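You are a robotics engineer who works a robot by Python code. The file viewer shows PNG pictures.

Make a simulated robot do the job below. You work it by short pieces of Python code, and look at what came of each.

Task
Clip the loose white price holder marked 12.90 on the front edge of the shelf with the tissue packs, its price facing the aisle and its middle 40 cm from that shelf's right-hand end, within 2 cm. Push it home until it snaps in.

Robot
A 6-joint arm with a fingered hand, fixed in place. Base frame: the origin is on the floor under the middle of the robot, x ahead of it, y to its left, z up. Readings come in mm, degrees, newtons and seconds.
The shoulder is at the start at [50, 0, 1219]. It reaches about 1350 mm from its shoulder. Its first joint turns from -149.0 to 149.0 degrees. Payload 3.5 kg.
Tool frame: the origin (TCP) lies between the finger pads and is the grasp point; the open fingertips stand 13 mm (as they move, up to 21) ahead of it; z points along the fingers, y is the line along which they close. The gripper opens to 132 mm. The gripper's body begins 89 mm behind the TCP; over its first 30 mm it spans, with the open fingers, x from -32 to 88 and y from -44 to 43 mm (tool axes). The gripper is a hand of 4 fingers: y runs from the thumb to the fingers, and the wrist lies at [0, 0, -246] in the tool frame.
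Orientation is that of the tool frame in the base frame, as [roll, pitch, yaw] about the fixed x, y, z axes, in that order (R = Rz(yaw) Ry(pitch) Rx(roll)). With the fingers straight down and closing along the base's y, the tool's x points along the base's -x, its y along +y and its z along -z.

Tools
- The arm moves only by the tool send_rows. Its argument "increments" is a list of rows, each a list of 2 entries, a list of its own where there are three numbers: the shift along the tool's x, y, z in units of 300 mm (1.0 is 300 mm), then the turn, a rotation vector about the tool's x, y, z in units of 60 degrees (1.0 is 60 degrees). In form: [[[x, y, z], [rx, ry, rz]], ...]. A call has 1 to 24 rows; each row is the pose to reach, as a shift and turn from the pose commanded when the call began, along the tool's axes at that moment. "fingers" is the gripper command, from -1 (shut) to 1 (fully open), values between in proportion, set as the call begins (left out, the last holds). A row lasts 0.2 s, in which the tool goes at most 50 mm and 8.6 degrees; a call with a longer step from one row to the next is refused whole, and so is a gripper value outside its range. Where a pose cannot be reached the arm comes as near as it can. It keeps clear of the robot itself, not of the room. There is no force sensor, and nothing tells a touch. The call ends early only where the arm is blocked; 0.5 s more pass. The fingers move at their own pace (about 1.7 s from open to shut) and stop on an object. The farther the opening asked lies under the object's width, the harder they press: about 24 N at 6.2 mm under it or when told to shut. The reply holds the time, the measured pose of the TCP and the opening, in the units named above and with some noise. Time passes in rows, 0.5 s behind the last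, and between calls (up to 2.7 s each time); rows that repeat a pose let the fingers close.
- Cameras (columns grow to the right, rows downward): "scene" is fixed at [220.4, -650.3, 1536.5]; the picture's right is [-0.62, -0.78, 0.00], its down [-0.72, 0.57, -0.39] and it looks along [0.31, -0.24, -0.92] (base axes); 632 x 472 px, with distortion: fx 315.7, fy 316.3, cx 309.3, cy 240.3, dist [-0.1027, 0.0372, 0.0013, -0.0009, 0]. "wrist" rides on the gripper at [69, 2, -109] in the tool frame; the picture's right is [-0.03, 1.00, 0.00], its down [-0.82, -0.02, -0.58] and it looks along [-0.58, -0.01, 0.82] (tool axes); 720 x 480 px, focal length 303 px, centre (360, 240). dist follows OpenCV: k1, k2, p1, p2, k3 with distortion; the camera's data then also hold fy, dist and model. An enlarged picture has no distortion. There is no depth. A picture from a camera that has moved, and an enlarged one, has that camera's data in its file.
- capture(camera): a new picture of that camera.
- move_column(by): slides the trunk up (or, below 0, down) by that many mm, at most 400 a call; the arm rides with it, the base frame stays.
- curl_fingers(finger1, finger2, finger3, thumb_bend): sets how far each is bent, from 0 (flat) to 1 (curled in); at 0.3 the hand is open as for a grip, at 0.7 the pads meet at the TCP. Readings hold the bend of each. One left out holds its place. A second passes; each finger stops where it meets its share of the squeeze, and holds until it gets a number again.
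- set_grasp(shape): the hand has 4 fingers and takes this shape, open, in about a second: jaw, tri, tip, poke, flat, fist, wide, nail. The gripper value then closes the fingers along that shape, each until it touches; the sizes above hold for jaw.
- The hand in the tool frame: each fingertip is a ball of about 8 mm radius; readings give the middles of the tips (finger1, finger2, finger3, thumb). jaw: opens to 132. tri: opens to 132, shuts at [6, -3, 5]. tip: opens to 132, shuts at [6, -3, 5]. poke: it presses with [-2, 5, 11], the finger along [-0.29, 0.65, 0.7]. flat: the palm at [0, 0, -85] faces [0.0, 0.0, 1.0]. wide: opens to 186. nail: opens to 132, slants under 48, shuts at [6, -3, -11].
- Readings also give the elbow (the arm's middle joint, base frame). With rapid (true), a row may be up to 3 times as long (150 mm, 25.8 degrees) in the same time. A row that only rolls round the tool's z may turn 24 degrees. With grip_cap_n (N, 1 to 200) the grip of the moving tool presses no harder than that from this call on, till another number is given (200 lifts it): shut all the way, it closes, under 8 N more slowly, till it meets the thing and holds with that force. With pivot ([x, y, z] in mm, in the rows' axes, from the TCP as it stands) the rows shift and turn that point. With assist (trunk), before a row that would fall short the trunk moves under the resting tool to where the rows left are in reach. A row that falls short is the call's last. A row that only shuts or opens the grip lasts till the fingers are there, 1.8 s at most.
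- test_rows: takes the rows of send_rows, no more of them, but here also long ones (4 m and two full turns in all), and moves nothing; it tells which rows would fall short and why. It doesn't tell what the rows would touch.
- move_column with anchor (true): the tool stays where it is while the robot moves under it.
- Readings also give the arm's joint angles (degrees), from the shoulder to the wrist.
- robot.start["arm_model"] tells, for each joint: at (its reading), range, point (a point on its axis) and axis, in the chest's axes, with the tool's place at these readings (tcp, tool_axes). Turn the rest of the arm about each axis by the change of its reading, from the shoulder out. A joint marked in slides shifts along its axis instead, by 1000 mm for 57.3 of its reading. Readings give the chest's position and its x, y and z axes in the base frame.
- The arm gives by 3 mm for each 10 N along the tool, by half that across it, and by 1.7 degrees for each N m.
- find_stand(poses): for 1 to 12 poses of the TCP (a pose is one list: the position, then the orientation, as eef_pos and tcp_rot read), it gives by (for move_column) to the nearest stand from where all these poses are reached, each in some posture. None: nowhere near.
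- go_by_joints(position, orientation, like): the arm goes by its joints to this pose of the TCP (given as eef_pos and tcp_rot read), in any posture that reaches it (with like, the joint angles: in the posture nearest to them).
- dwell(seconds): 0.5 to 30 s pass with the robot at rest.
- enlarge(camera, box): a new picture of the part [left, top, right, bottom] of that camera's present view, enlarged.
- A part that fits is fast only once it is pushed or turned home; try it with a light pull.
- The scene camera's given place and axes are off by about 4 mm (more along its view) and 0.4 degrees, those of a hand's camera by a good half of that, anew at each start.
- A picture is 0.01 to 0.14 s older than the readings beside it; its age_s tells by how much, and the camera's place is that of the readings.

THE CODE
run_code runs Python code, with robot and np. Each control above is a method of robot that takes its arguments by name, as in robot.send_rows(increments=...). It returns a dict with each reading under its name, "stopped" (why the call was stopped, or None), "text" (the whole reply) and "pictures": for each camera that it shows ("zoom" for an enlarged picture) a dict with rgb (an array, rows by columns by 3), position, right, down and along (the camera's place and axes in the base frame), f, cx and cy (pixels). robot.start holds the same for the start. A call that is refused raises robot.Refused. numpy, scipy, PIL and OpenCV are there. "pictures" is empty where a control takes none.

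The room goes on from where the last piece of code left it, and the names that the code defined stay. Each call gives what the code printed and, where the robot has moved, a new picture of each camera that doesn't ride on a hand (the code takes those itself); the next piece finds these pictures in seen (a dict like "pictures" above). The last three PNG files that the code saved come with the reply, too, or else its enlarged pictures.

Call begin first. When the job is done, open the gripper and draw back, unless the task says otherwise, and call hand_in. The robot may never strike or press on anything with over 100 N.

Request:
begin()

```text
The code runs in /workdir/runs/start0.
t: 0.0
eef_pos: [851.7, -440.1, 972.2]
tcp_rot: [-180.0, 0.0, -180.0]
finger_gap: 131.9
shape: jaw
bend: [0.3, 0.3, 0.3, 0.3]
fingertips: [[18.6, 73.7, 4.7], [-18.2, 74.3, 4.9], [-18.0, -73.9, 5.2], [18.1, -74.2, 4.9]]
joint angles: [28.8, 0.0, 9.9, 15.0, 0.0, -90.0, -118.8]
elbow: [764.0, -392.0, 1216.0]
trunk travel left (down, up): [-884.0, 86.0]
chest position: [-1.7, -0.4, 1219.5]
chest axes: [[1.0, 0.0, 0.0], [0.0, 1.0, 0.0], [0.0, 0.0, 1.0]]
at 0 s; pictures: scene
```

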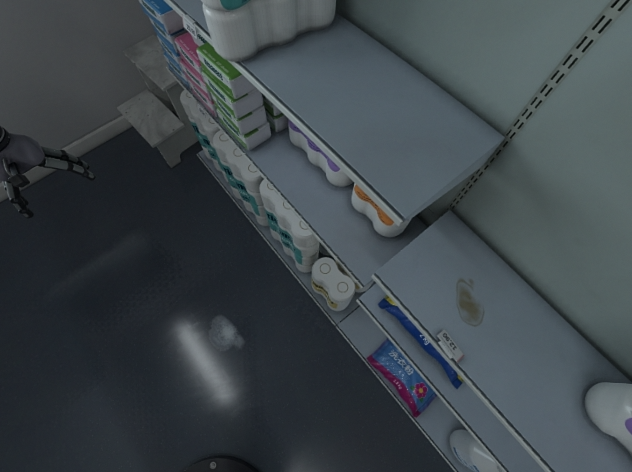

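```python
import json
for k,v in robot.start.items():
    if k!='pictures': print(k, v)
p=robot.start['pictures']['scene']
print({k:v for k,v in p.items() if k!='rgb'})
from PIL import Image
def save(p,name,scale=1,gain=1.0):
    a=np.clip(p['rgb'].astype(float)*gain,0,255).astype(np.uint8)
    im=Image.fromarray(a)
    if scale!=1: im=im.resize((int(im.width*scale),int(im.height*scale)),Image.LANCZOS)
    im.save(name)
save(p,'s.png',2,1.5)
r=robot.capture(camera='wrist'); w=r['pictures']['wrist']; save(w,'w.png',1,1.3)
print({k:v for k,v in w.items() if k!='rgb'})
r=robot.enlarge(camera='scene',box=[400,300,500,390]); z=r['pictures']['zoom']; save(z,'z.png',1,1.5)
print({k:v for k,v in z.items() if k!='rgb'}, z['rgb'].shape)
```

```text
stopped None
text t: 0.0
eef_pos: [851.7, -440.1, 972.2]
tcp_rot: [-180.0, 0.0, -180.0]
finger_gap: 131.9
shape: jaw
bend: [0.3, 0.3, 0.3, 0.3]
fingertips: [[18.6, 73.7, 4.7], [-18.2, 74.3, 4.9], [-18.0, -73.9, 5.2], [18.1, -74.2, 4.9]]
joint angles: [28.8, 0.0, 9.9, 15.0, 0.0, -90.0, -118.8]
elbow: [764.0, -392.0, 1216.0]
trunk travel left (down, up): [-884.0, 86.0]
chest position: [-1.7, -0.4, 1219.5]
chest axes: [[1.0, 0.0, 0.0], [0.0, 1.0, 0.0], [0.0, 0.0, 1.0]]
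t 0.0
eef_pos [851.7, -440.1, 972.2]
tcp_rot [-180.0, 0.0, -180.0]
finger_gap 131.9
shape jaw
bend [0.3, 0.3, 0.3, 0.3]
fingertips [[18.6, 73.7, 4.7], [-18.2, 74.3, 4.9], [-18.0, -73.9, 5.2], [18.1, -74.2, 4.9]]
joint angles [28.8, 0.0, 9.9, 15.0, 0.0, -90.0, -118.8]
elbow [764.0, -392.0, 1216.0]
trunk travel left (down, up) [-884.0, 86.0]
chest position [-1.7, -0.4, 1219.5]
chest axes [[1.0, 0.0, 0.0], [0.0, 1.0, 0.0], [0.0, 0.0, 1.0]]
arm_model {'at': [28.82, 0.0, 9.93, 15.01, -0.01, -90.0, -118.82], 'range': [[-147.0, 147.0], [0.0, 0.0], [0.0, 18.0], [0.0, 18.0], [-164.0, 164.0], [-115.0, 115.0], [-172.0, 172.0]], 'point': [[50.0, 0.0, -110.0], [50.0, 0.0, 0.0], [517.3, -257.1, 0.0], [764.3, -393.1, 0.0], [764.3, -393.1, 0.0], [851.9, -441.3, 0.0], [851.9, -441.3, -65.0]], 'axis': [[0.0, 0.0, -1.0], [0.0, 0.0, 0.0], [0.8761, -0.4821, 0.0], [0.8761, -0.4821, 0.0], [0.8761, -0.4821, 0.0], [-0.4821, -0.8761, 0.0001], [-0.0001, -0.0001, -1.0]], 'slides': [False, False, True, True, False, False, False], 'tcp': [851.9, -441.3, -246.4], 'tool_axes': [[-1.0, 0.0, 0.0001], [0.0, 1.0, -0.0001], [-0.0001, -0.0001, -1.0]]}
{'position': array([ 220.4, -650.3, 1536.5]), 'right': array([-0.6197, -0.7848,  0.    ]), 'down': array([-0.723 ,  0.5709, -0.3889]), 'along': array([ 0.3052, -0.241 , -0.9213]), 'f': 315.7, 'cx': 309.3, 'cy': 240.3, 'fy': 316.3, 'dist': array([-0.1027,  0.0372,  0.0013, -0.0009,  0.    ]), 'model': 'radial', 'age_s': 0.066}
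{'position': array([ 782.9, -439.4, 1080.9]), 'right': array([ 0.0254,  0.9997, -0.001 ]), 'down': array([ 0.8161, -0.0202,  0.5777]), 'along': array([ 0.5774, -0.0154, -0.8164]), 'f': 302.7, 'cx': 360.0, 'cy': 240.0, 'age_s': 0.055}
{'position': array([ 220.4, -650.3, 1536.5]), 'right': array([-0.6197, -0.7848,  0.    ]), 'down': array([-0.723 ,  0.5709, -0.3889]), 'along': array([ 0.3052, -0.241 , -0.9213]), 'f': 1539.8, 'cx': -398.8, 'cy': -294.2, 'age_s': 0.066} (472, 632, 3)
at 0 s; pictures: s.png, w.png, z.png
```

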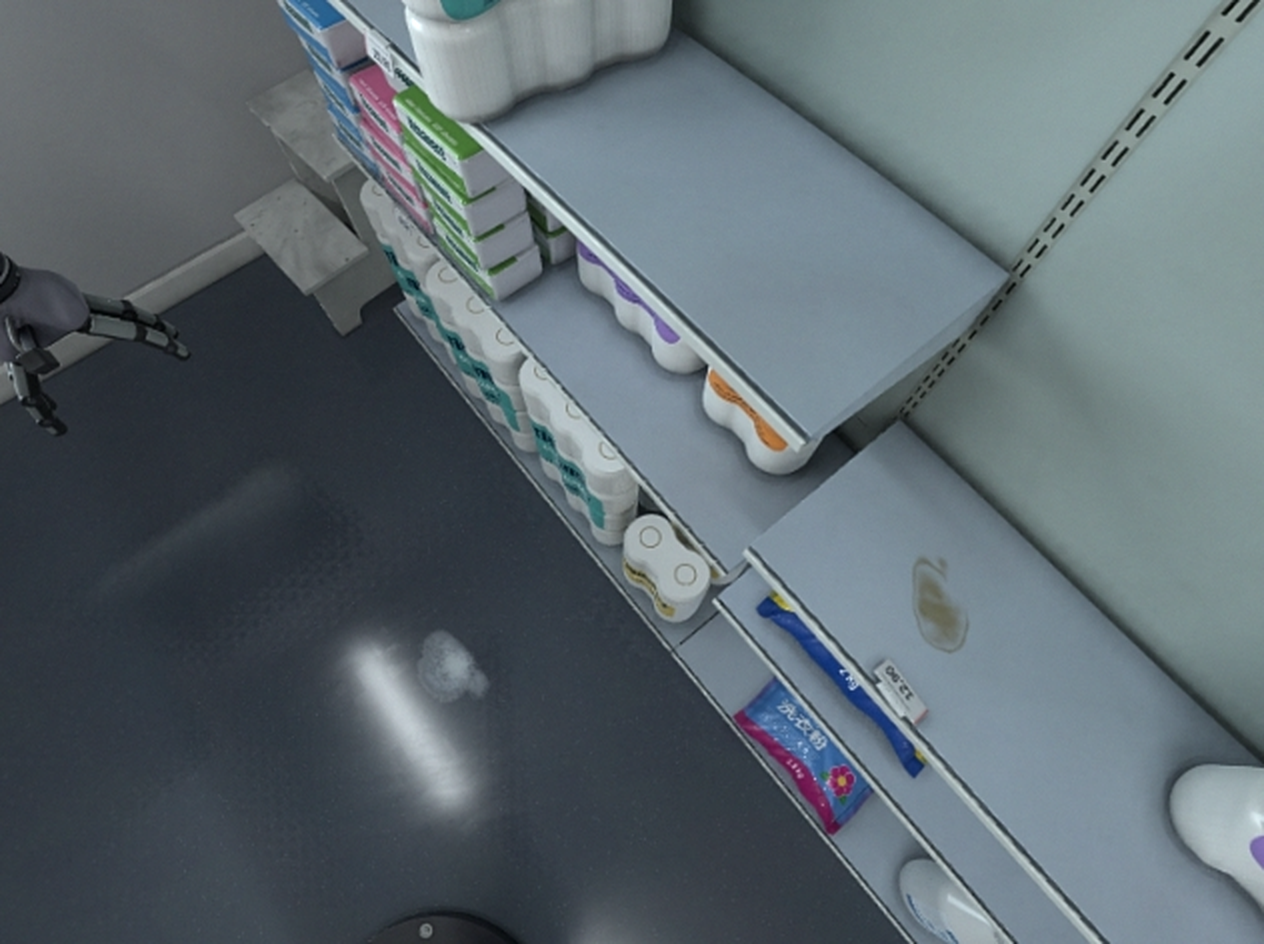

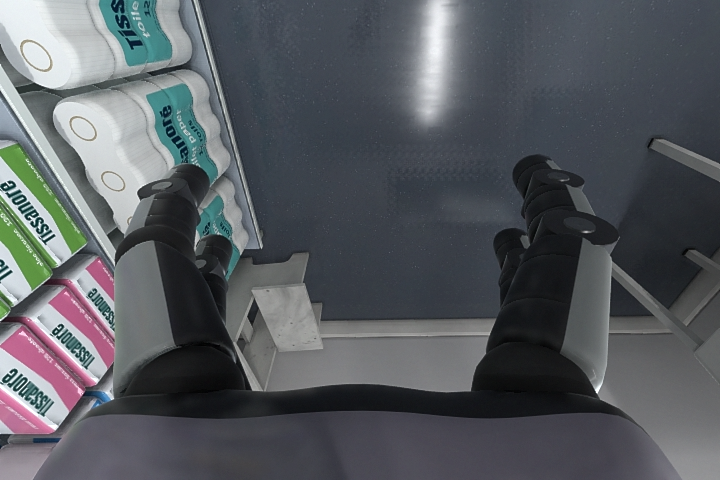

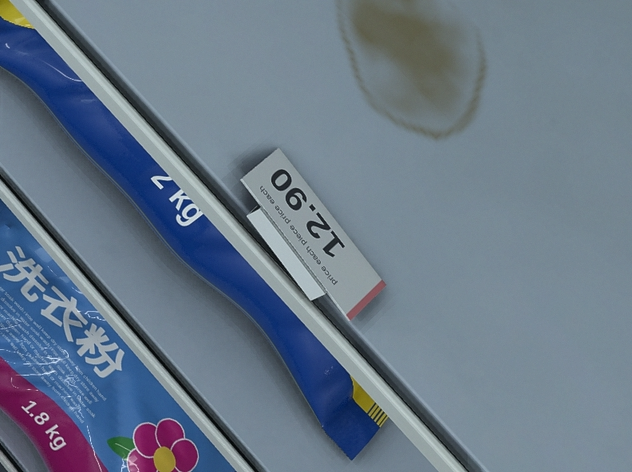

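```python
def zoom(cam,box,name,gain=1.5,scale=1.5):
    z=robot.enlarge(camera=cam,box=box)['pictures']['zoom']; save(z,name,scale,gain); return z
z1=zoom('scene',[130,0,290,120],'z1.png')
z2=zoom('scene',[160,0,240,60],'z2.png')
z3=zoom('scene',[320,200,450,320],'z3.png')
```

```text
at 0 s; pictures: z1.png, z2.png, z3.png
```

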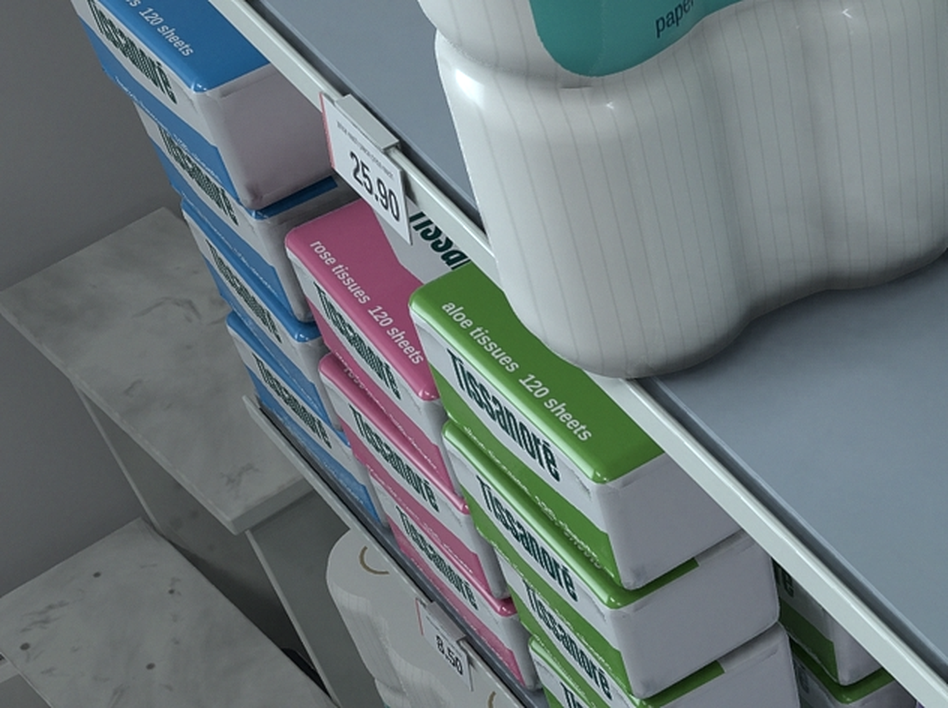

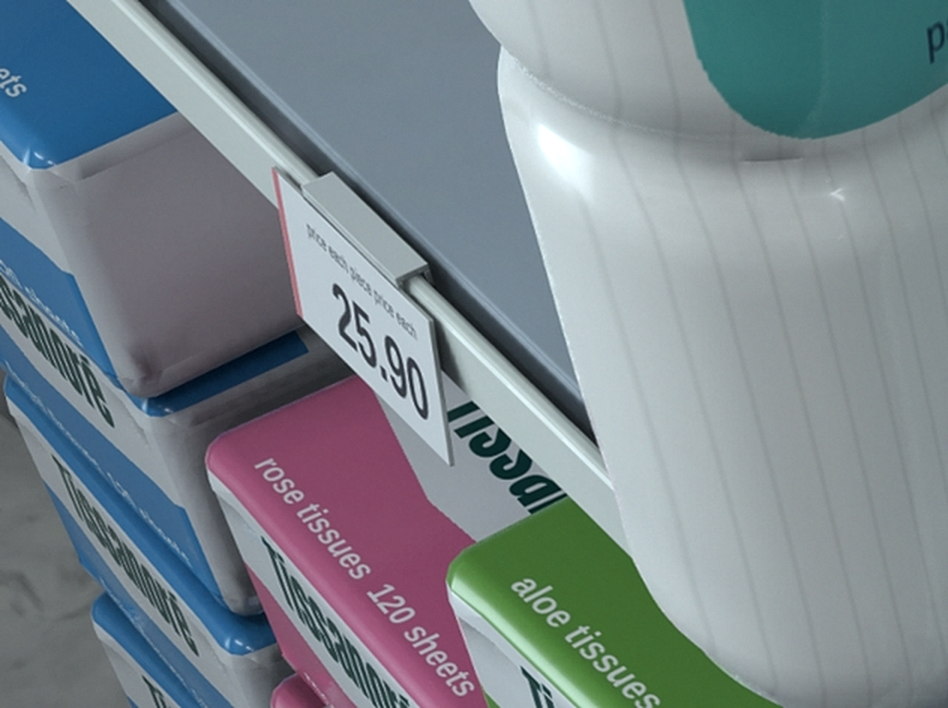

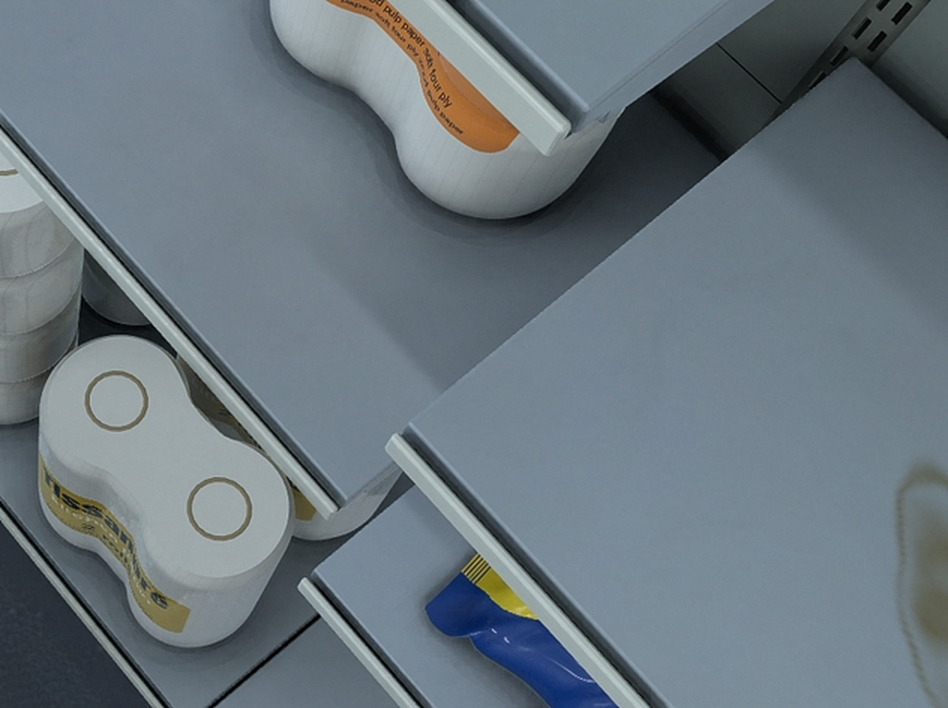

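```python
import cv2
from scipy.spatial.transform import Rotation as Rot
np.set_printoptions(precision=2,suppress=True,linewidth=150)
def ray(p,u,v):
    if p.get('dist') is not None:
        K=np.array([[p['f'],0,p['cx']],[0,p.get('fy',p['f']),p['cy']],[0,0,1]])
        x,y=cv2.undistortPoints(np.array([[[u,v]]],float),K,np.array(p['dist'])).ravel()
    else:
        x,y=(u-p['cx'])/p['f'],(v-p['cy'])/p['f']
    d=p['along']+x*p['right']+y*p['down']
    return np.array(p['position']),d/np.linalg.norm(d)
def onplane(p,u,v,ax,val):
    o,d=ray(p,u,v); return o+d*(val-o[ax])/d[ax]
def proj(p,X):
    X=np.array(X,float)-p['position']
    c=np.array([X@p['right'],X@p['down'],X@p['along']])
    if p.get('dist') is not None:
        K=np.array([[p['f'],0,p['cx']],[0,p.get('fy',p['f']),p['cy']],[0,0,1]])
        return cv2.projectPoints(c[None],np.zeros(3),np.zeros(3),K,np.array(p['dist']))[0].ravel()
    return np.array([p['cx']+p['f']*c[0]/c[2],p['cy']+p['f']*c[1]/c[2]])
def tri(obs):
    A=np.zeros((3,3));b=np.zeros(3);rs=[]
    for p,u,v in obs:
        o,d=ray(p,u,v);M=np.eye(3)-np.outer(d,d);A+=M;b+=M@o;rs.append((o,M))
    X=np.linalg.solve(A,b)
    return X,np.array([np.linalg.norm(M@(X-o)) for o,M in rs])
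S0=robot.start['pictures']['scene']; W0=w
for nm,(u,v) in dict(holder=(450,345),rightshelf_corner=(374,276),top_corner=(402,222),mid_corner=(362,289),base_corner=(338,324),base_far=(198,155)).items():
    print(nm,[onplane(S0,u,v,2,z) for z in (100,500,700,900,1100)])
for rows in ([[[0,0,0.3],[0,0,0]]],[[[0,0,-0.2],[0,0,0]]],[[[0,0,1.0],[0,0,0]]],[[[1,0,0],[0,0,0]]]):
    print(robot.test_rows(increments=rows)['text'])
```

```text
holder [array([  -87.52, -1205.36,   100.  ]), array([   -1.78, -1050.8 ,   500.  ]), array([  41.09, -973.52,  700.  ]), array([  83.96, -896.24,  900.  ]), array([ 126.83, -818.96, 1100.  ])]
rightshelf_corner [array([  362.4 , -1153.28,   100.  ]), array([  322.86, -1013.22,   500.  ]), array([ 303.09, -943.19,  700.  ]), array([ 283.32, -873.16,  900.  ]), array([ 263.55, -803.14, 1100.  ])]
top_corner [array([  482.14, -1461.18,   100.  ]), array([  409.26, -1235.39,   500.  ]), array([  372.82, -1122.49,   700.  ]), array([  336.38, -1009.59,   900.  ]), array([ 299.93, -896.7 , 1100.  ])]
mid_corner [array([  351.16, -1066.57,   100.  ]), array([ 314.75, -950.65,  500.  ]), array([ 296.55, -892.7 ,  700.  ]), array([ 278.34, -834.74,  900.  ]), array([ 260.13, -776.79, 1100.  ])]
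base_corner [array([ 298.5 , -875.66,  100.  ]), array([ 276.76, -812.91,  500.  ]), array([ 265.88, -781.53,  700.  ]), array([ 255.01, -750.16,  900.  ]), array([ 244.13, -718.78, 1100.  ])]
base_far [array([1502.98, -855.19,  100.  ]), array([1145.84, -798.14,  500.  ]), array([ 967.27, -769.61,  700.  ]), array([ 788.7 , -741.09,  900.  ]), array([ 610.13, -712.56, 1100.  ])]
would fall short: row 1 (row 1: the arm can't take that pose from this posture; short by 89.0 mm and 0.0 degrees; no clear posture reaches the last pose from here; with assist the robot looks for a place from which the rows are in reach)
fingertips at the last pose, as now bent (base frame): [[834.0, -367.0, 878.0], [870.0, -367.0, 878.0], [870.0, -515.0, 878.0], [834.0, -515.0, 878.0]]
would fall short: row 1 (row 1: the arm can't take that pose from this posture; short by 60.0 mm and 0.0 degrees; no clear posture reaches the last pose from here; with assist the robot looks for a place from which the rows are in reach)
fingertips at the last pose, as now bent (base frame): [[834.0, -367.0, 1028.0], [870.0, -367.0, 1028.0], [870.0, -515.0, 1028.0], [834.0, -515.0, 1028.0]]
would fall short: row 1 (row 1: the arm can't take that pose from this posture; short by 299.0 mm and 0.0 degrees; the last pose is in reach with the trunk moved by -300.0 mm; with assist the robot looks for a place from which the rows are in reach)
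fingertips at the last pose, as now bent (base frame): [[834.0, -367.0, 668.0], [870.0, -367.0, 668.0], [870.0, -515.0, 668.0], [834.0, -515.0, 668.0]]
every row is in reach
fingertips at the last pose, as now bent (base frame): [[534.0, -367.0, 968.0], [570.0, -367.0, 968.0], [570.0, -515.0, 968.0], [534.0, -515.0, 968.0]]
at 0 s; pictures: scene
```

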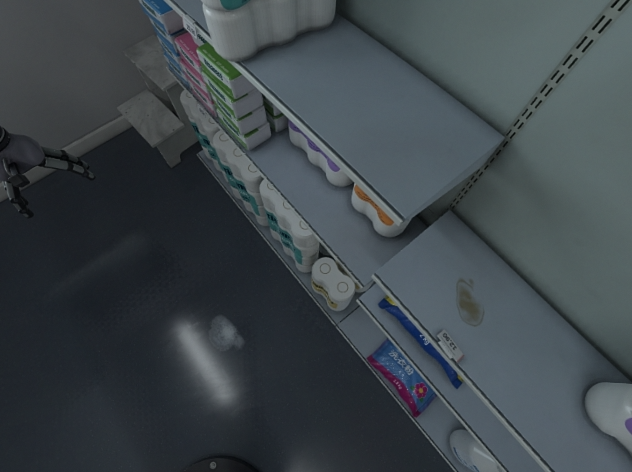

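```python
cur=dict(robot.start)
def upd(r):
    global cur
    cur=r
    if r.get('stopped'): print('STOPPED',r['stopped'])
    return r
def pose():
    return np.array(cur['eef_pos'],float), Rot.from_euler('xyz',cur['tcp_rot'],degrees=True).as_matrix()
def wristpt(p,R): return p-246.4*R[:,2]
def status():
    p,R=pose(); print('t',cur['t'],'tcp',p,'rot',cur['tcp_rot'],'wrist',wristpt(p,R),'gap',cur['finger_gap'],'q',cur['joint angles'])
def Rfrom(z,x):
    z=np.array(z,float);z/=np.linalg.norm(z);x=np.array(x,float);x-=z*(x@z);x/=np.linalg.norm(x)
    return np.column_stack([x,np.cross(z,x),z])
def plan(wxy,R1=None,step=35,astep=6):
    # move wrist point in the horizontal plane to wxy and turn to R1 about the wrist
    p,R=pose(); w0=wristpt(p,R)
    if R1 is None: R1=R
    w1=np.array([wxy[0],wxy[1],w0[2]])
    rv=Rot.from_matrix(R.T@R1).as_rotvec()
    ang=np.degrees(np.linalg.norm(rv))
    dz=np.degrees(np.linalg.norm(rv[:2]))
    n=int(max(1,np.ceil((np.linalg.norm(w1-w0)+np.radians(dz)*246)/step),np.ceil(ang/astep)))
    out=[]
    for i in range(1,n+1):
        s=i/n; Ri=R@Rot.from_rotvec(rv*s).as_matrix()
        out.append((w0+(w1-w0)*s+246.4*Ri[:,2],Ri))
    return out
def torows(poses,p,R):
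    return [[(R.T@(pi-p)/300).tolist(),(np.degrees(Rot.from_matrix(R.T@Ri).as_rotvec())/60).tolist()] for pi,Ri in poses]
def movew(wxy,R1=None,step=35,astep=6,test=False,**kw):
    poses=plan(wxy,R1,step,astep); p,R=pose()
    if test:
        idx=np.unique(np.linspace(0,len(poses)-1,min(24,len(poses))).round().astype(int))
        print(robot.test_rows(increments=torows([poses[i] for i in idx],p,R))['text']); return
    while poses:
        ch,poses=poses[:24],poses[24:]
        r=upd(robot.send_rows(increments=torows(ch,p,R),**kw))
        if r.get('stopped') or 'short' in r['text']: print(r['text']); return r
        p,R=ch[-1]
    return r
def col(by):
    return upd(robot.move_column(by=float(by)))
def wcap(name='w.png',gain=1.3,scale=1.5):
    p=robot.capture(camera='wrist')['pictures']['wrist']; save(p,name,scale,gain); return p
Rd=Rfrom([0,0,-1],[0,1,0])
movew([500,-500],test=True)
r=movew([500,-500]); print(r['text'])
movew([50,-760],Rd,test=True)
```

```text
every row is in reach
fingertips at the last pose, as now bent (base frame): [[482.0, -427.0, 968.0], [518.0, -427.0, 968.0], [518.0, -575.0, 968.0], [482.0, -575.0, 968.0]]
t: 2.7
eef_pos: [500.0, -502.4, 973.1]
tcp_rot: [-180.0, 0.1, -180.0]
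finger_gap: 131.9
shape: jaw
bend: [0.3, 0.3, 0.3, 0.3]
fingertips: [[18.6, 73.7, 4.7], [-18.2, 74.3, 4.9], [-18.0, -73.9, 5.2], [18.1, -74.2, 4.9]]
joint angles: [48.2, 0.0, 3.3, 7.8, 0.1, -89.9, -138.2]
elbow: [433.8, -427.9, 1218.2]
joints allow a turn about the tool's z of: [310.0, -30.0]
trunk travel left (down, up): [-884.0, 86.0]
chest position: [-1.5, -0.3, 1219.5]
chest axes: [[1.0, 0.0, -0.0002], [0.0, 1.0, -0.0001], [0.0002, 0.0001, 1.0]]
would fall short: row 16 (row 16: the arm can't take that pose from this posture; short by 22.0 mm and 4.0 degrees; another posture of the arm reaches the last pose; with assist the robot looks for a place from which the rows are in reach)
fingertips at the last pose, as now bent (base frame): [[124.0, -741.0, 968.0], [124.0, -777.0, 968.0], [-24.0, -777.0, 969.0], [-24.0, -741.0, 969.0]]
at 3 s; pictures: scene
```

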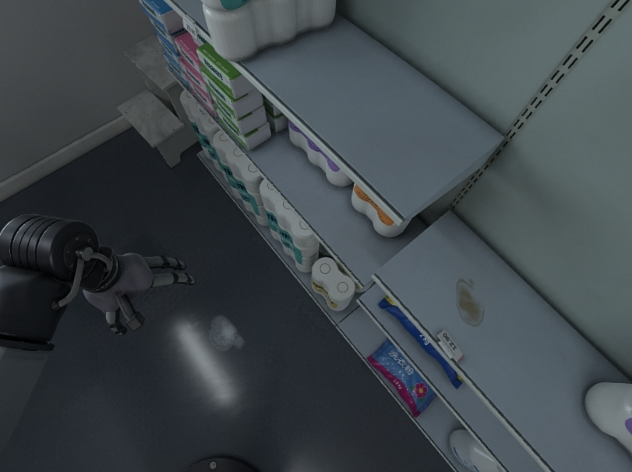

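```python
for tgt in ([50,-760],[100,-760],[50,-700],[200,-700],[0,-800]):
    print(tgt,len(plan(tgt,Rd))); movew(tgt,Rd,test=True)
movew([500,-500],Rd,test=True)
```

```text
[50, -760] 16
would fall short: row 16 (row 16: the arm can't take that pose from this posture; short by 22.0 mm and 4.0 degrees; another posture of the arm reaches the last pose; with assist the robot looks for a place from which the rows are in reach)
fingertips at the last pose, as now bent (base frame): [[124.0, -741.0, 968.0], [124.0, -777.0, 968.0], [-24.0, -777.0, 969.0], [-24.0, -741.0, 969.0]]
[100, -760] 16
would fall short: row 16 (row 16: the arm can't take that pose from this posture; short by 10.0 mm and 2.0 degrees; another posture of the arm reaches the last pose; with assist the robot looks for a place from which the rows are in reach)
fingertips at the last pose, as now bent (base frame): [[174.0, -741.0, 968.0], [174.0, -777.0, 968.0], [26.0, -777.0, 969.0], [26.0, -741.0, 969.0]]
[50, -700] 16
would fall short: row 16 (row 16: the arm can't take that pose from this posture; short by 21.0 mm and 4.0 degrees; another posture of the arm reaches the last pose; with assist the robot looks for a place from which the rows are in reach)
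fingertips at the last pose, as now bent (base frame): [[124.0, -681.0, 968.0], [124.0, -717.0, 968.0], [-24.0, -717.0, 969.0], [-24.0, -681.0, 969.0]]
[200, -700] 16
every row is in reach
fingertips at the last pose, as now bent (base frame): [[274.0, -681.0, 968.0], [274.0, -717.0, 968.0], [126.0, -717.0, 968.0], [126.0, -681.0, 968.0]]
[0, -800] 17
would fall short: row 16, 17 (row 16: the arm can't take that pose from this posture; short by 23.0 mm and 4.0 degrees; another posture of the arm reaches the last pose; with assist the robot looks for a place from which the rows are in reach)
fingertips at the last pose, as now bent (base frame): [[74.0, -781.0, 968.0], [74.0, -817.0, 968.0], [-74.0, -817.0, 969.0], [-74.0, -781.0, 969.0]]
every row is in reach
fingertips at the last pose, as now bent (base frame): [[574.0, -481.0, 968.0], [574.0, -517.0, 968.0], [426.0, -517.0, 968.0], [426.0, -481.0, 968.0]]
at 3 s; pictures: scene
```

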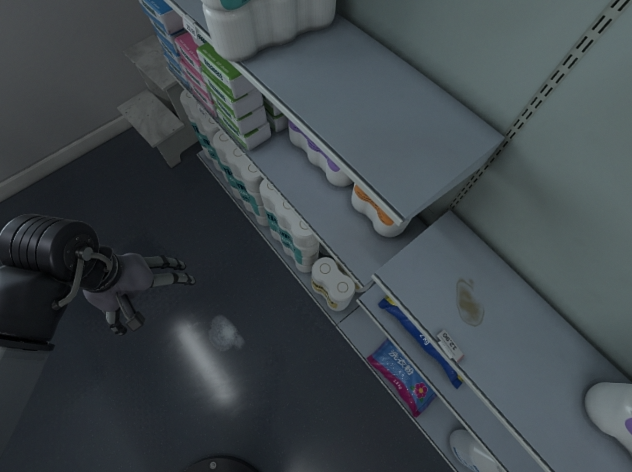

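```python
r=movew([200,-700],Rd); print(r['text'])
W1=wcap()
for tgt in ([50,-760],[100,-760],[50,-900],[0,-800]):
    print(tgt,len(plan(tgt,Rd))); movew(tgt,Rd,test=True)
```

```text
t: 6.4
eef_pos: [199.6, -697.9, 972.8]
tcp_rot: [179.9, -0.3, 89.8]
finger_gap: 131.9
shape: jaw
bend: [0.3, 0.3, 0.3, 0.3]
fingertips: [[18.6, 73.7, 4.7], [-18.2, 74.3, 4.9], [-18.0, -73.9, 5.2], [18.1, -74.2, 4.9]]
joint angles: [78.0, 0.0, 4.6, 8.8, 0.2, -90.2, -77.7]
elbow: [177.3, -599.8, 1218.8]
joints allow a turn about the tool's z of: [250.0, -90.0]
trunk travel left (down, up): [-884.0, 86.0]
chest position: [-1.5, -0.3, 1219.5]
chest axes: [[1.0, 0.0, -0.0002], [0.0, 1.0, -0.0001], [0.0002, 0.0001, 1.0]]
[50, -760] 5
every row is in reach
fingertips at the last pose, as now bent (base frame): [[125.0, -743.0, 969.0], [125.0, -779.0, 969.0], [-23.0, -780.0, 969.0], [-23.0, -744.0, 969.0]]
[100, -760] 4
every row is in reach
fingertips at the last pose, as now bent (base frame): [[175.0, -743.0, 969.0], [175.0, -779.0, 969.0], [27.0, -779.0, 969.0], [27.0, -743.0, 969.0]]
[50, -900] 8
every row is in reach
fingertips at the last pose, as now bent (base frame): [[125.0, -883.0, 969.0], [125.0, -919.0, 970.0], [-23.0, -920.0, 970.0], [-23.0, -884.0, 970.0]]
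[0, -800] 7
every row is in reach
fingertips at the last pose, as now bent (base frame): [[75.0, -783.0, 969.0], [75.0, -819.0, 969.0], [-73.0, -820.0, 970.0], [-73.0, -784.0, 970.0]]
at 6 s; pictures: scene, w.png
```

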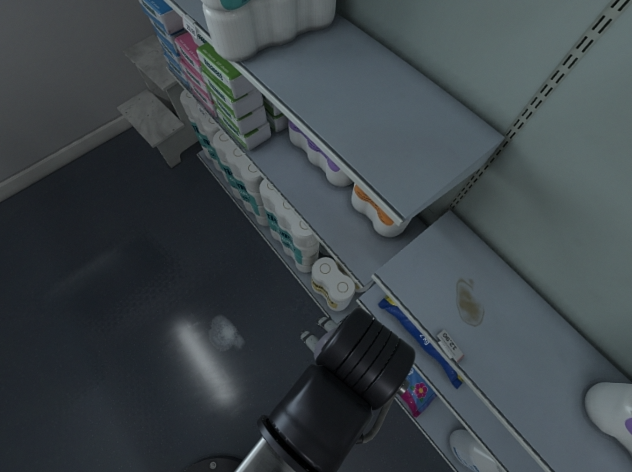

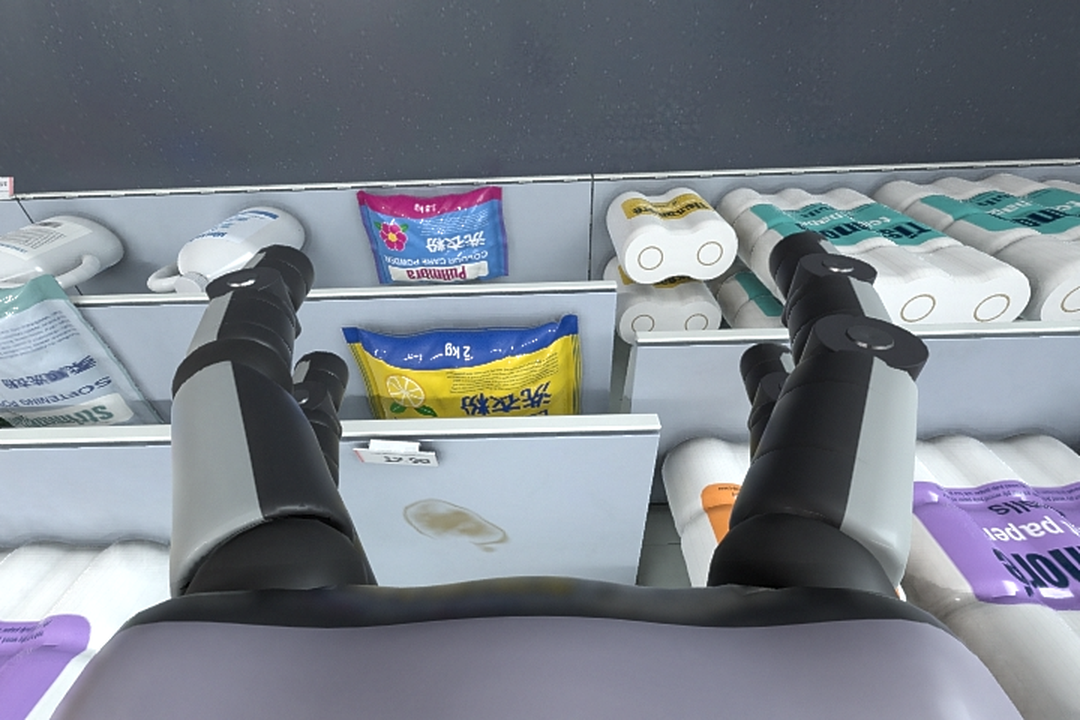

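```python
print(tri([(W1,660/1.5,428/1.5),(S0,374,275)]))
print(tri([(W1,637/1.5,343/1.5),(S0,362,287)]))
print(tri([(W1,437/1.5,465/1.5),(S0,445,329)]))
zw=zoom('wrist',[220,270,310,330],'z1.png',1.0)
zs=zoom('scene',[420,320,480,370],'z2.png',1.5)
```

```text
(array([ 298.79, -913.31,  787.54]), array([2.65, 2.65]))
(array([ 304.94, -910.67,  651.99]), array([0.39, 0.39]))
(array([  93.1 , -959.84,  781.93]), array([1.42, 1.42]))
at 6 s; pictures: z1.png, z2.png
```

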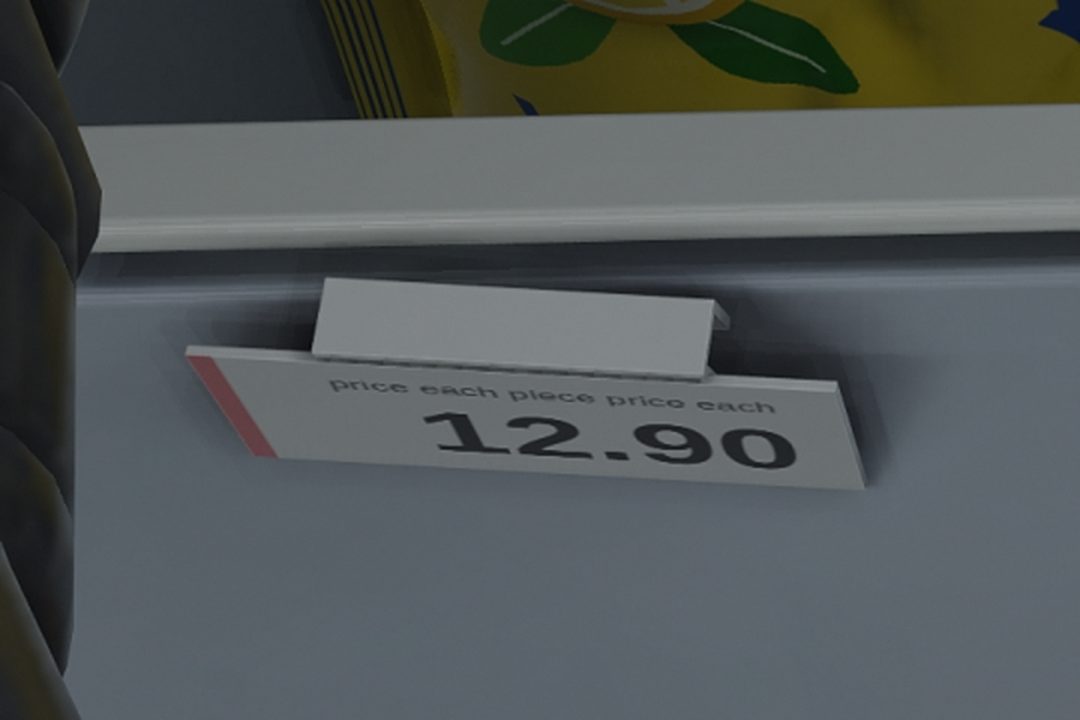

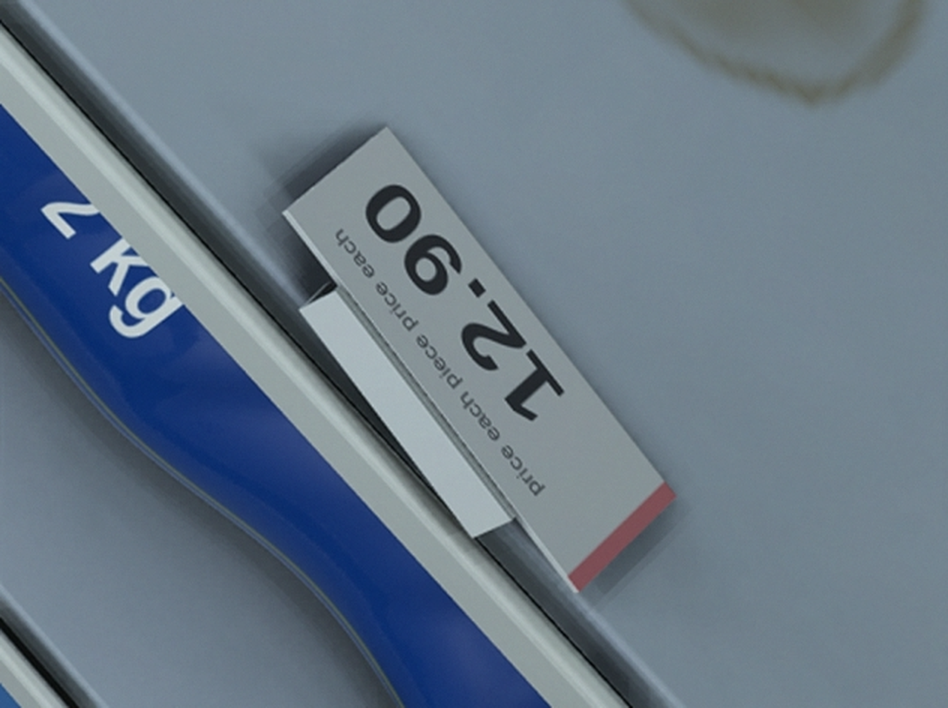

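```python
pts=dict(TL=((187,356),(577,592)),BL=((255,457),(676,496)),TR=((836,391),(289,217)),BR=((865,489),(387,127)),cBL=((326,278),(474,538)),cBR=((714,299),(300,309)),cFL=((313,353),(511,520)),cFR=((707,374),(338,291)))
P={}
for k,(a,b) in pts.items():
    P[k],e=tri([(zw,a[0]/1.5,a[1]/1.5),(zs,b[0]/1.5,b[1]/1.5)]); print(k,P[k],e)
for a,b in (('TL','TR'),('BL','BR'),('TL','BL'),('TR','BR'),('cBL','cBR'),('cBL','cFL')): print(a,b,np.linalg.norm(P[a]-P[b]))
r=movew([60,-900],Rd); status()
r=col(-80); status()
W2=wcap()
```

```text
TL [  25.82 -922.95  794.6 ] [1.78 1.78]
BL [  22.47 -951.91  783.24] [1.7 1.7]
TR [  97.4  -929.31  796.15] [2.37 2.37]
BR [  94.61 -958.23  784.78] [1.76 1.76]
cBL [  40.39 -918.39  787.47] [1.8 1.8]
cBR [  83.89 -922.29  788.41] [1.73 1.73]
cFL [  40.19 -922.72  794.85] [1.74 1.74]
cFR [  83.39 -927.19  795.15] [2.01 2.01]
TL TR 71.8744786139392
BL BR 72.43594742321838
TL BL 31.287358826214312
TR BR 31.20264101840113
cBL cBR 43.68451790094742
cBL cFL 8.552639188581688
t 8.5 tcp [  61.2 -901.3  973.5] rot [-179.8, 0.1, 89.9] wrist [  62.06 -900.87 1219.9 ] gap 131.9 q [89.3, 0.0, 10.1, 14.0, -0.2, -89.9, -89.2]
t 10.0 tcp [  60.5 -900.1  893.3] rot [-179.7, 0.2, 89.9] wrist [  61.79 -899.24 1139.7 ] gap 131.9 q [89.3, 0.0, 10.1, 14.0, -0.2, -89.8, -89.2]
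at 10 s; pictures: scene, w.png
```

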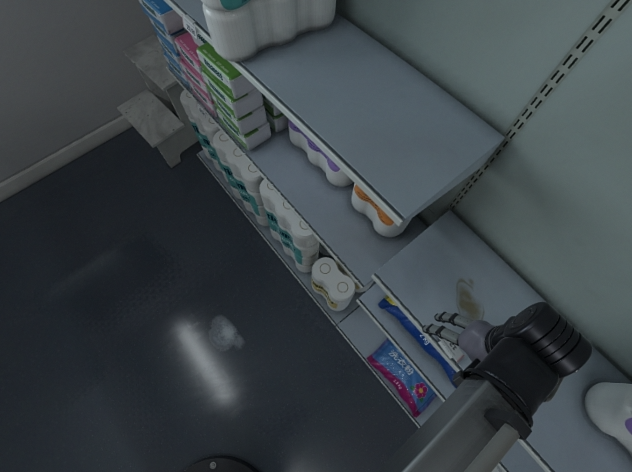

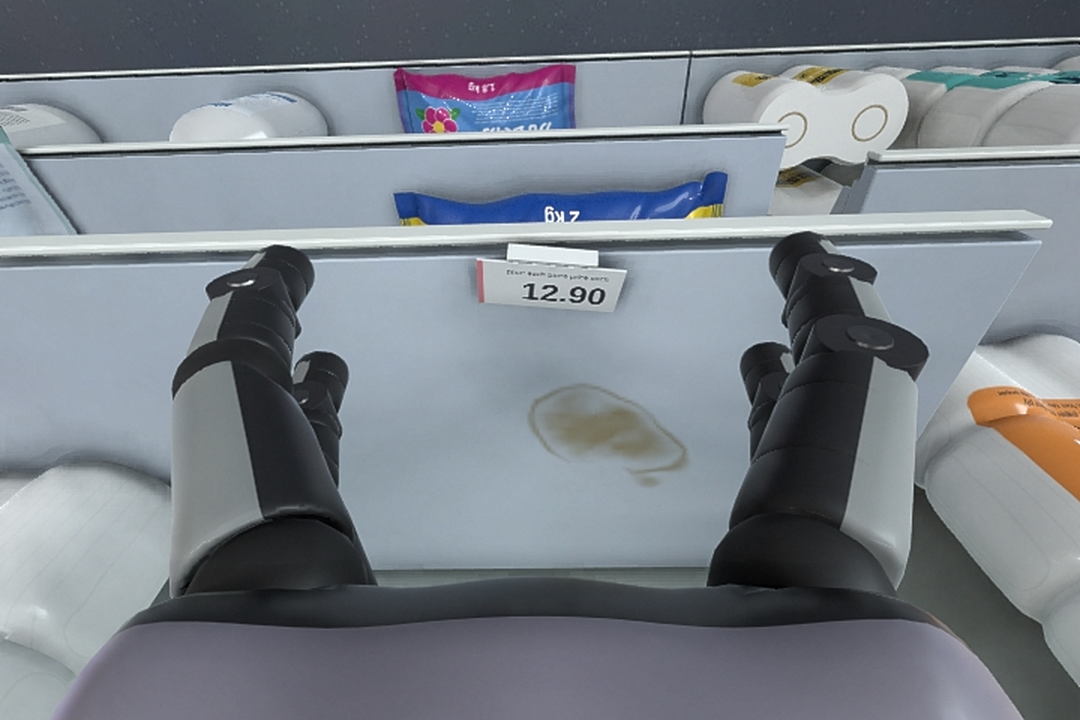

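```python
zA=zoom('wrist',[305,140,435,227],'z1.png',1.2)
r=movew([60,-1000],Rd); status()
W3=wcap()
uv=proj(W3,[60,-938,790]); print(uv)
zB=zoom('wrist',[int(uv[0]-75),int(max(0,uv[1]-50)),int(uv[0]+75),int(max(0,uv[1]-50)+100)],'z2.png',1.2)
```

```text
t 11.0 tcp [  58.6 -999.7  892.2] rot [-179.7, 0.0, 90.3] wrist [  59.89 -999.69 1138.6 ] gap 131.9 q [89.5, 0.0, 13.0, 16.8, -0.2, -89.9, -89.8]
[360.76  39.4 ]
at 11 s; pictures: scene, z1.png, w.png, z2.png
```

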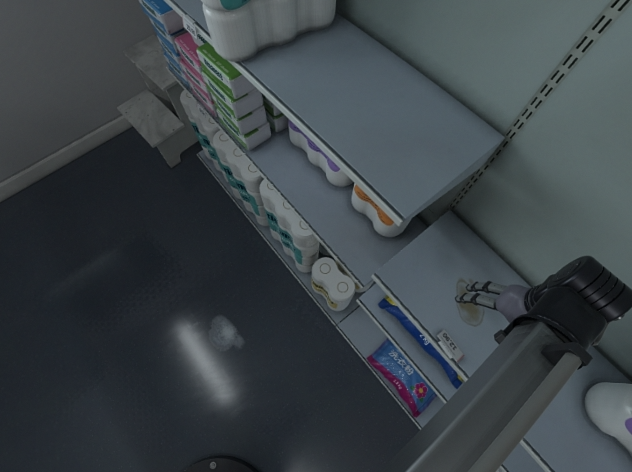

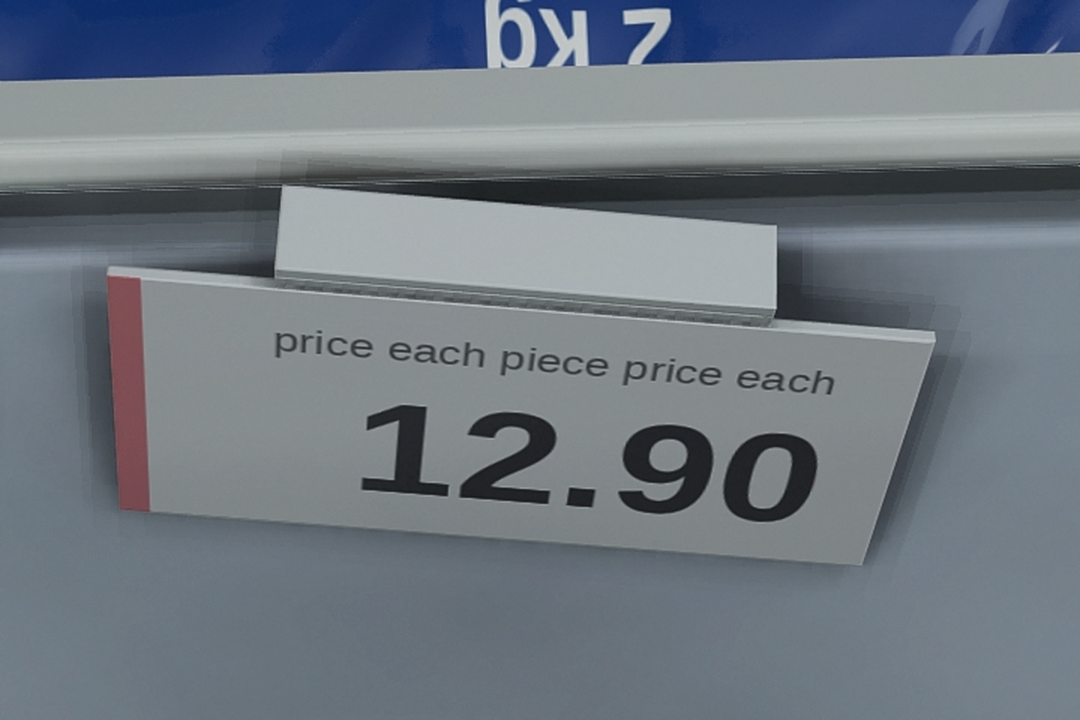

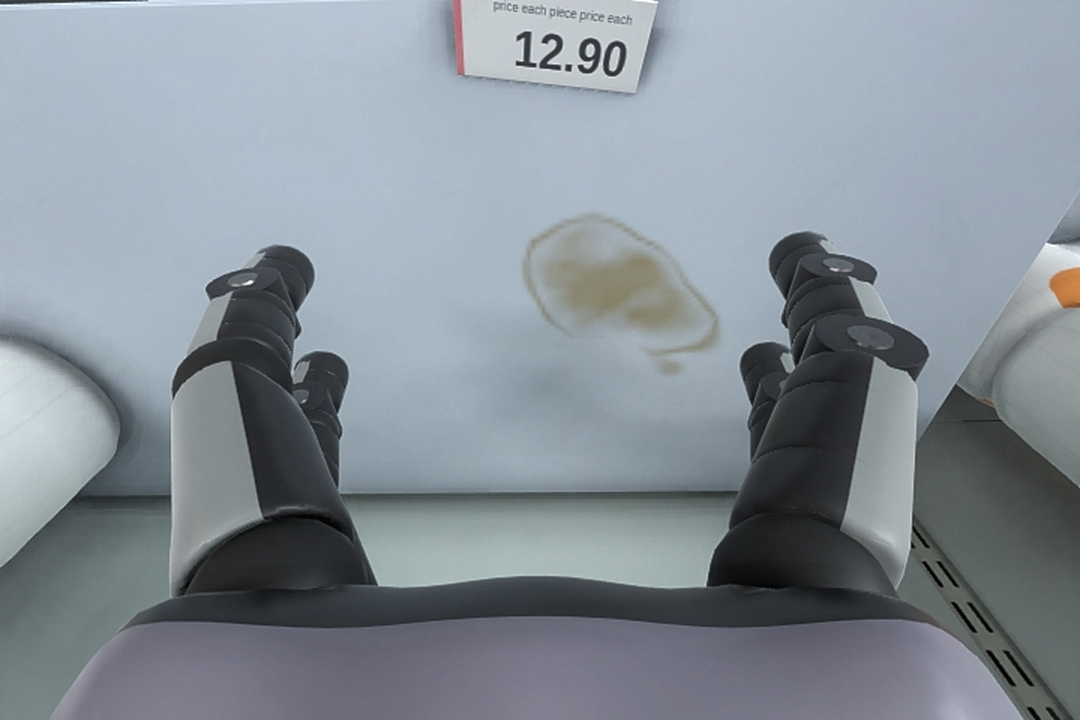

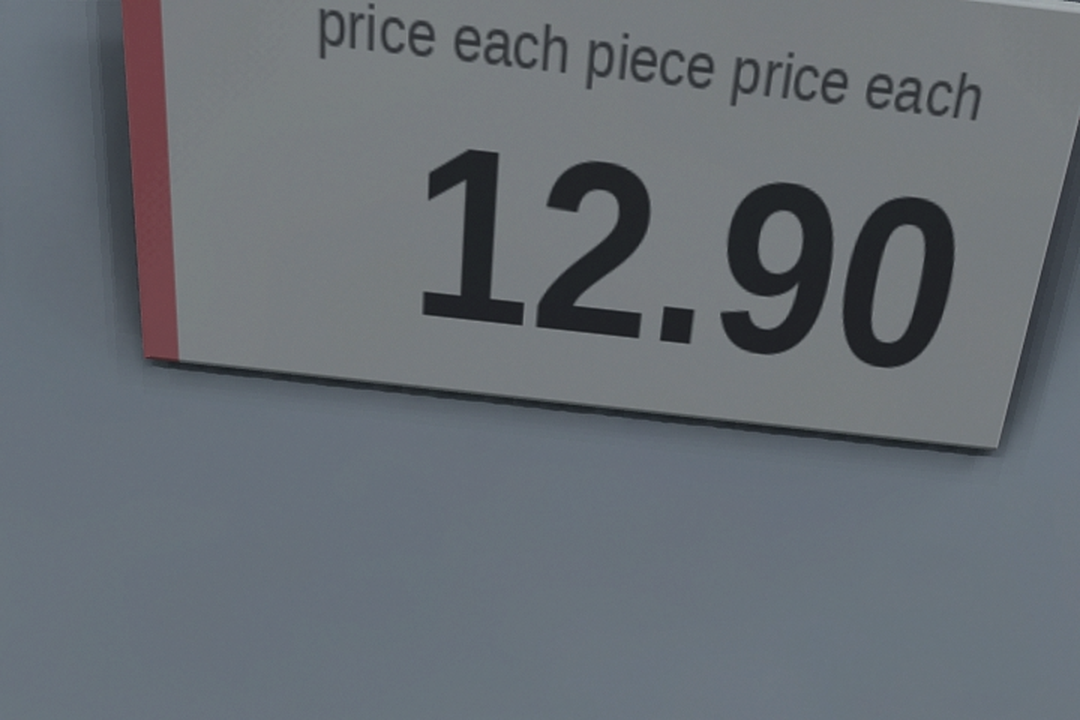

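```python
ptsA=dict(TL=(108,275),BL=(120,510),TR=(934,342),BR=(863,565),cBL=(283,185),cBR=(777,226),cFL=(275,269),cFR=(776,309))
ptsB=dict(BL=(145,356),BR=(998,447))
for k in ptsA:
    obs=[(zw,pts[k][0][0]/1.5,pts[k][0][1]/1.5),(zA,ptsA[k][0]/1.5,ptsA[k][1]/1.5)]
    if k in ptsB: obs.append((zB,ptsB[k][0]/1.5,ptsB[k][1]/1.5))
    print(k,*tri(obs),' with scene',*tri(obs+[(zs,pts[k][1][0]/1.5,pts[k][1][1]/1.5)]))
print('purple',[onplane(S0,586,400,2,z) for z in (790,850,900)],[onplane(S0,605,383,2,z) for z in (790,850,900)],[onplane(S0,632,455,2,z) for z in (790,850,900)])
print(onplane(W2,90/1.5,463/1.5,2,800),onplane(W2,170/1.5,485/1.5,2,800),onplane(W3,120/1.5,430/1.5,2,800))
print('wall',onplane(W3,540/1.5,492/1.5,2,781))
for i in range(4):
    r=robot.capture(camera='wrist'); print(r.get('eef_pos'),r.get('tcp_rot'),r['pictures']['wrist']['position'],r['pictures']['wrist']['along'])
```

```text
TL [  29.96 -917.09  800.15] [1.23 1.23]  with scene [  27.7  -919.63  797.72] [1.86 2.26 2.78]
BL [  27.62 -942.92  791.86] [1.58 1.34 0.69]  with scene [  26.49 -944.23  791.97] [2.41 1.   2.2  4.32]
TR [ 100.52 -925.11  799.67] [0.93 0.93]  with scene [  98.93 -925.75  800.16] [2.16 1.73 3.32]
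BR [  97.54 -950.72  791.34] [1.29 1.04 0.82]  with scene [  96.69 -951.54  792.23] [2.22 0.9  1.76 3.77]
cBL [  44.77 -911.89  793.86] [1.15 1.15]  with scene [  42.7  -914.25  791.93] [1.82 2.42 3.16]
cBR [  87.14 -916.62  793.64] [0.92 0.92]  with scene [  85.73 -918.17  793.12] [1.64 2.07 3.05]
cFL [  44.15 -916.78  800.37] [1.14 1.14]  with scene [  42.16 -919.11  798.44] [1.75 2.28 2.91]
cFR [  86.75 -921.64  799.96] [1.04 1.04]  with scene [  85.19 -923.14  799.52] [1.87 2.14 3.25]
purple [array([ -221.91, -1093.82,   790.  ]), array([ -186.36, -1058.17,   850.  ]), array([ -156.74, -1028.46,   900.  ])] [array([ -230.43, -1159.57,   790.  ]), array([ -194.2 , -1118.64,   850.  ]), array([ -164.  , -1084.53,   900.  ])] [array([ -336.99, -1077.11,   790.  ]), array([ -292.19, -1042.81,   850.  ]), array([ -254.86, -1014.22,   900.  ])]
[ -238.36 -1050.54   800.  ] [ -196.84 -1073.27   800.  ] [ -200.   -1121.77   800.  ]
wall [   54.66 -1207.53   781.  ]
None None [  60.5 -931.3 1000.2] [-0.01 -0.58 -0.82]
None None [  60.5 -931.3 1000.2] [-0.01 -0.58 -0.82]
None None [  60.5 -931.3 1000.2] [-0.01 -0.58 -0.82]
None None [  60.5 -931.3 1000.2] [-0.01 -0.58 -0.82]
at 11 s; pictures: none, as the robot has not moved
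```

```python
a=np.radians(38)
Rs=Rfrom([np.cos(a),-0.08,-np.sin(a)],[0,0,-1])
r=movew([0,-860],Rd); status()
movew([-255,-875],Rs,test=True)
```

```text
t 12.4 tcp [   0.3 -859.8  892.7] rot [179.9, 0.1, 89.9] wrist [  -0.13 -859.37 1139.1 ] gap 131.9 q [93.3, 0.0, 9.1, 12.8, 0.3, -89.9, -93.2]
would fall short: row 15, 16, 17 (row 15: joint 6 at its end (1 is at the shoulder); short by 12.0 mm and 7.0 degrees; another posture of the arm reaches the last pose; with assist the robot looks for a place from which the rows are in reach)
fingertips at the last pose, as now bent (base frame): [[-60.0, -821.0, 970.0], [-38.0, -824.0, 998.0], [-53.0, -971.0, 998.0], [-75.0, -969.0, 970.0]]
at 12 s; pictures: scene
```

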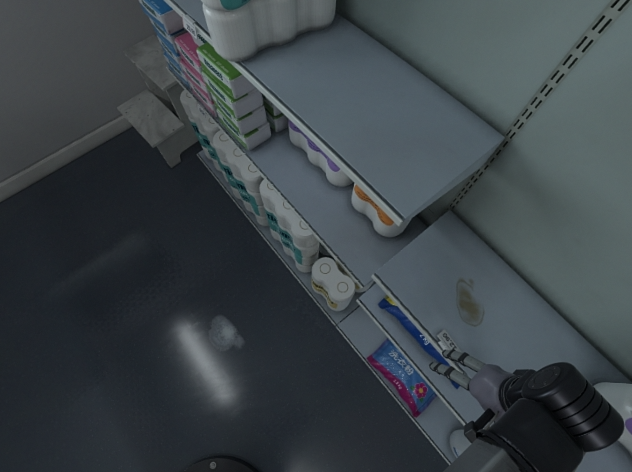

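```python
Rs=Rfrom([np.cos(a)*np.cos(np.radians(22)),-np.cos(a)*np.sin(np.radians(22)),-np.sin(a)],[0,0,-1])
movew([-240,-865],Rs,test=True)
p,R=plan([-240,-865],Rs)[-1]; print(p,p+R@np.array([69,2,-109]))
```

```text
would fall short: row 14 (row 14: joint 6 at its end (1 is at the shoulder); short by 12.0 mm and 6.0 degrees; another posture of the arm reaches the last pose; with assist the robot looks for a place from which the rows are in reach)
fingertips at the last pose, as now bent (base frame): [[-38.0, -868.0, 969.0], [-17.0, -876.0, 998.0], [-72.0, -1013.0, 998.0], [-93.0, -1005.0, 969.0]]
[ -59.97 -937.74  987.4 ] [-178.25 -887.79 1000.13]
at 12 s; pictures: scene
```

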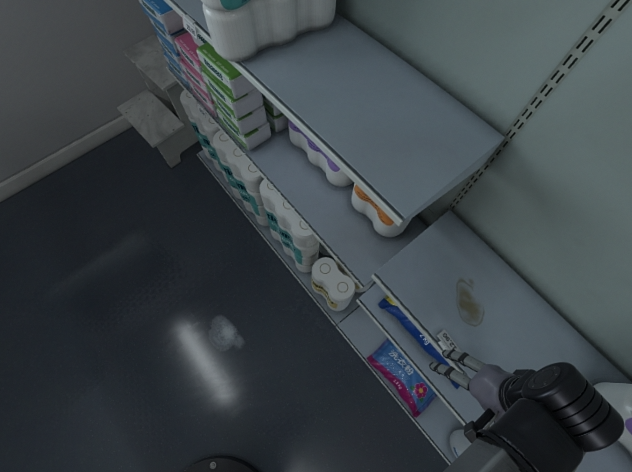

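```python
def rv(ax,deg): return Rot.from_rotvec(np.array(ax,float)*np.radians(deg)).as_matrix()
# at q1=0,q5=0,q6=0,q7=0
R0=rv([0,-1,0],90)@rv([0,0,-1],90)@np.diag([-1.,1,-1])
def fkR(q1,q5,q6,q7): return rv([0,0,-1],q1)@rv([1,0,0],q5)@rv([0,-1,0],q6)@R0@rv([0,0,1],q7)
def ik(w,R):
    q1=np.degrees(np.arctan2(-w[1],w[0]-48.5)); rad=np.hypot(w[0]-48.5,w[1])
    M=rv([0,0,-1],q1).T@R; z=M[:,2]; out=[]
    for s in (-1,1):
        q6=s*np.degrees(np.arccos(np.clip(z[0],-1,1)))
        q5=np.degrees(np.arctan2(-z[1]*s,z[2]*s))
        N=(rv([1,0,0],q5)@rv([0,-1,0],q6)@R0).T@M
        q7=np.degrees(np.arctan2(N[1,0],N[0,0]))
        out.append(np.array([q1,rad,q5,q6,q7]))
    return out
p,R=pose(); print(ik(wristpt(p,R),R),cur['joint angles'])
print(ik([-240,-865],Rs))
Rs2=Rs@rv([0,0,1],15); print(ik([-240,-885],Rs2))
movew([-240,-885],Rs2,test=True)
p,R=plan([-240,-885],Rs2)[-1]; print(p,p+R@np.array([69,2,-109]))
```

```text
[array([ 93.24, 860.74,   0.11, -89.91, -93.14]), array([  93.24,  860.74, -179.89,   89.91,   86.86])] [93.3, 0.0, 9.1, 12.8, 0.3, -89.9, -93.2]
[array([ 108.44,  911.84,   51.95,  -87.2 , -177.81]), array([ 108.44,  911.84, -128.05,   87.2 ,    2.19])]
[array([ 108.06,  930.84,   51.93,  -86.89, -162.57]), array([ 108.06,  930.84, -128.07,   86.89,   17.43])]
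every row is in reach
fingertips at the last pose, as now bent (base frame): [[-26.0, -890.0, 985.0], [-9.0, -907.0, 1012.0], [-84.0, -1031.0, 982.0], [-101.0, -1014.0, 954.0]]
[ -59.97 -957.74  987.4 ] [-169.95 -891.96 1002.4 ]
at 12 s; pictures: scene
```

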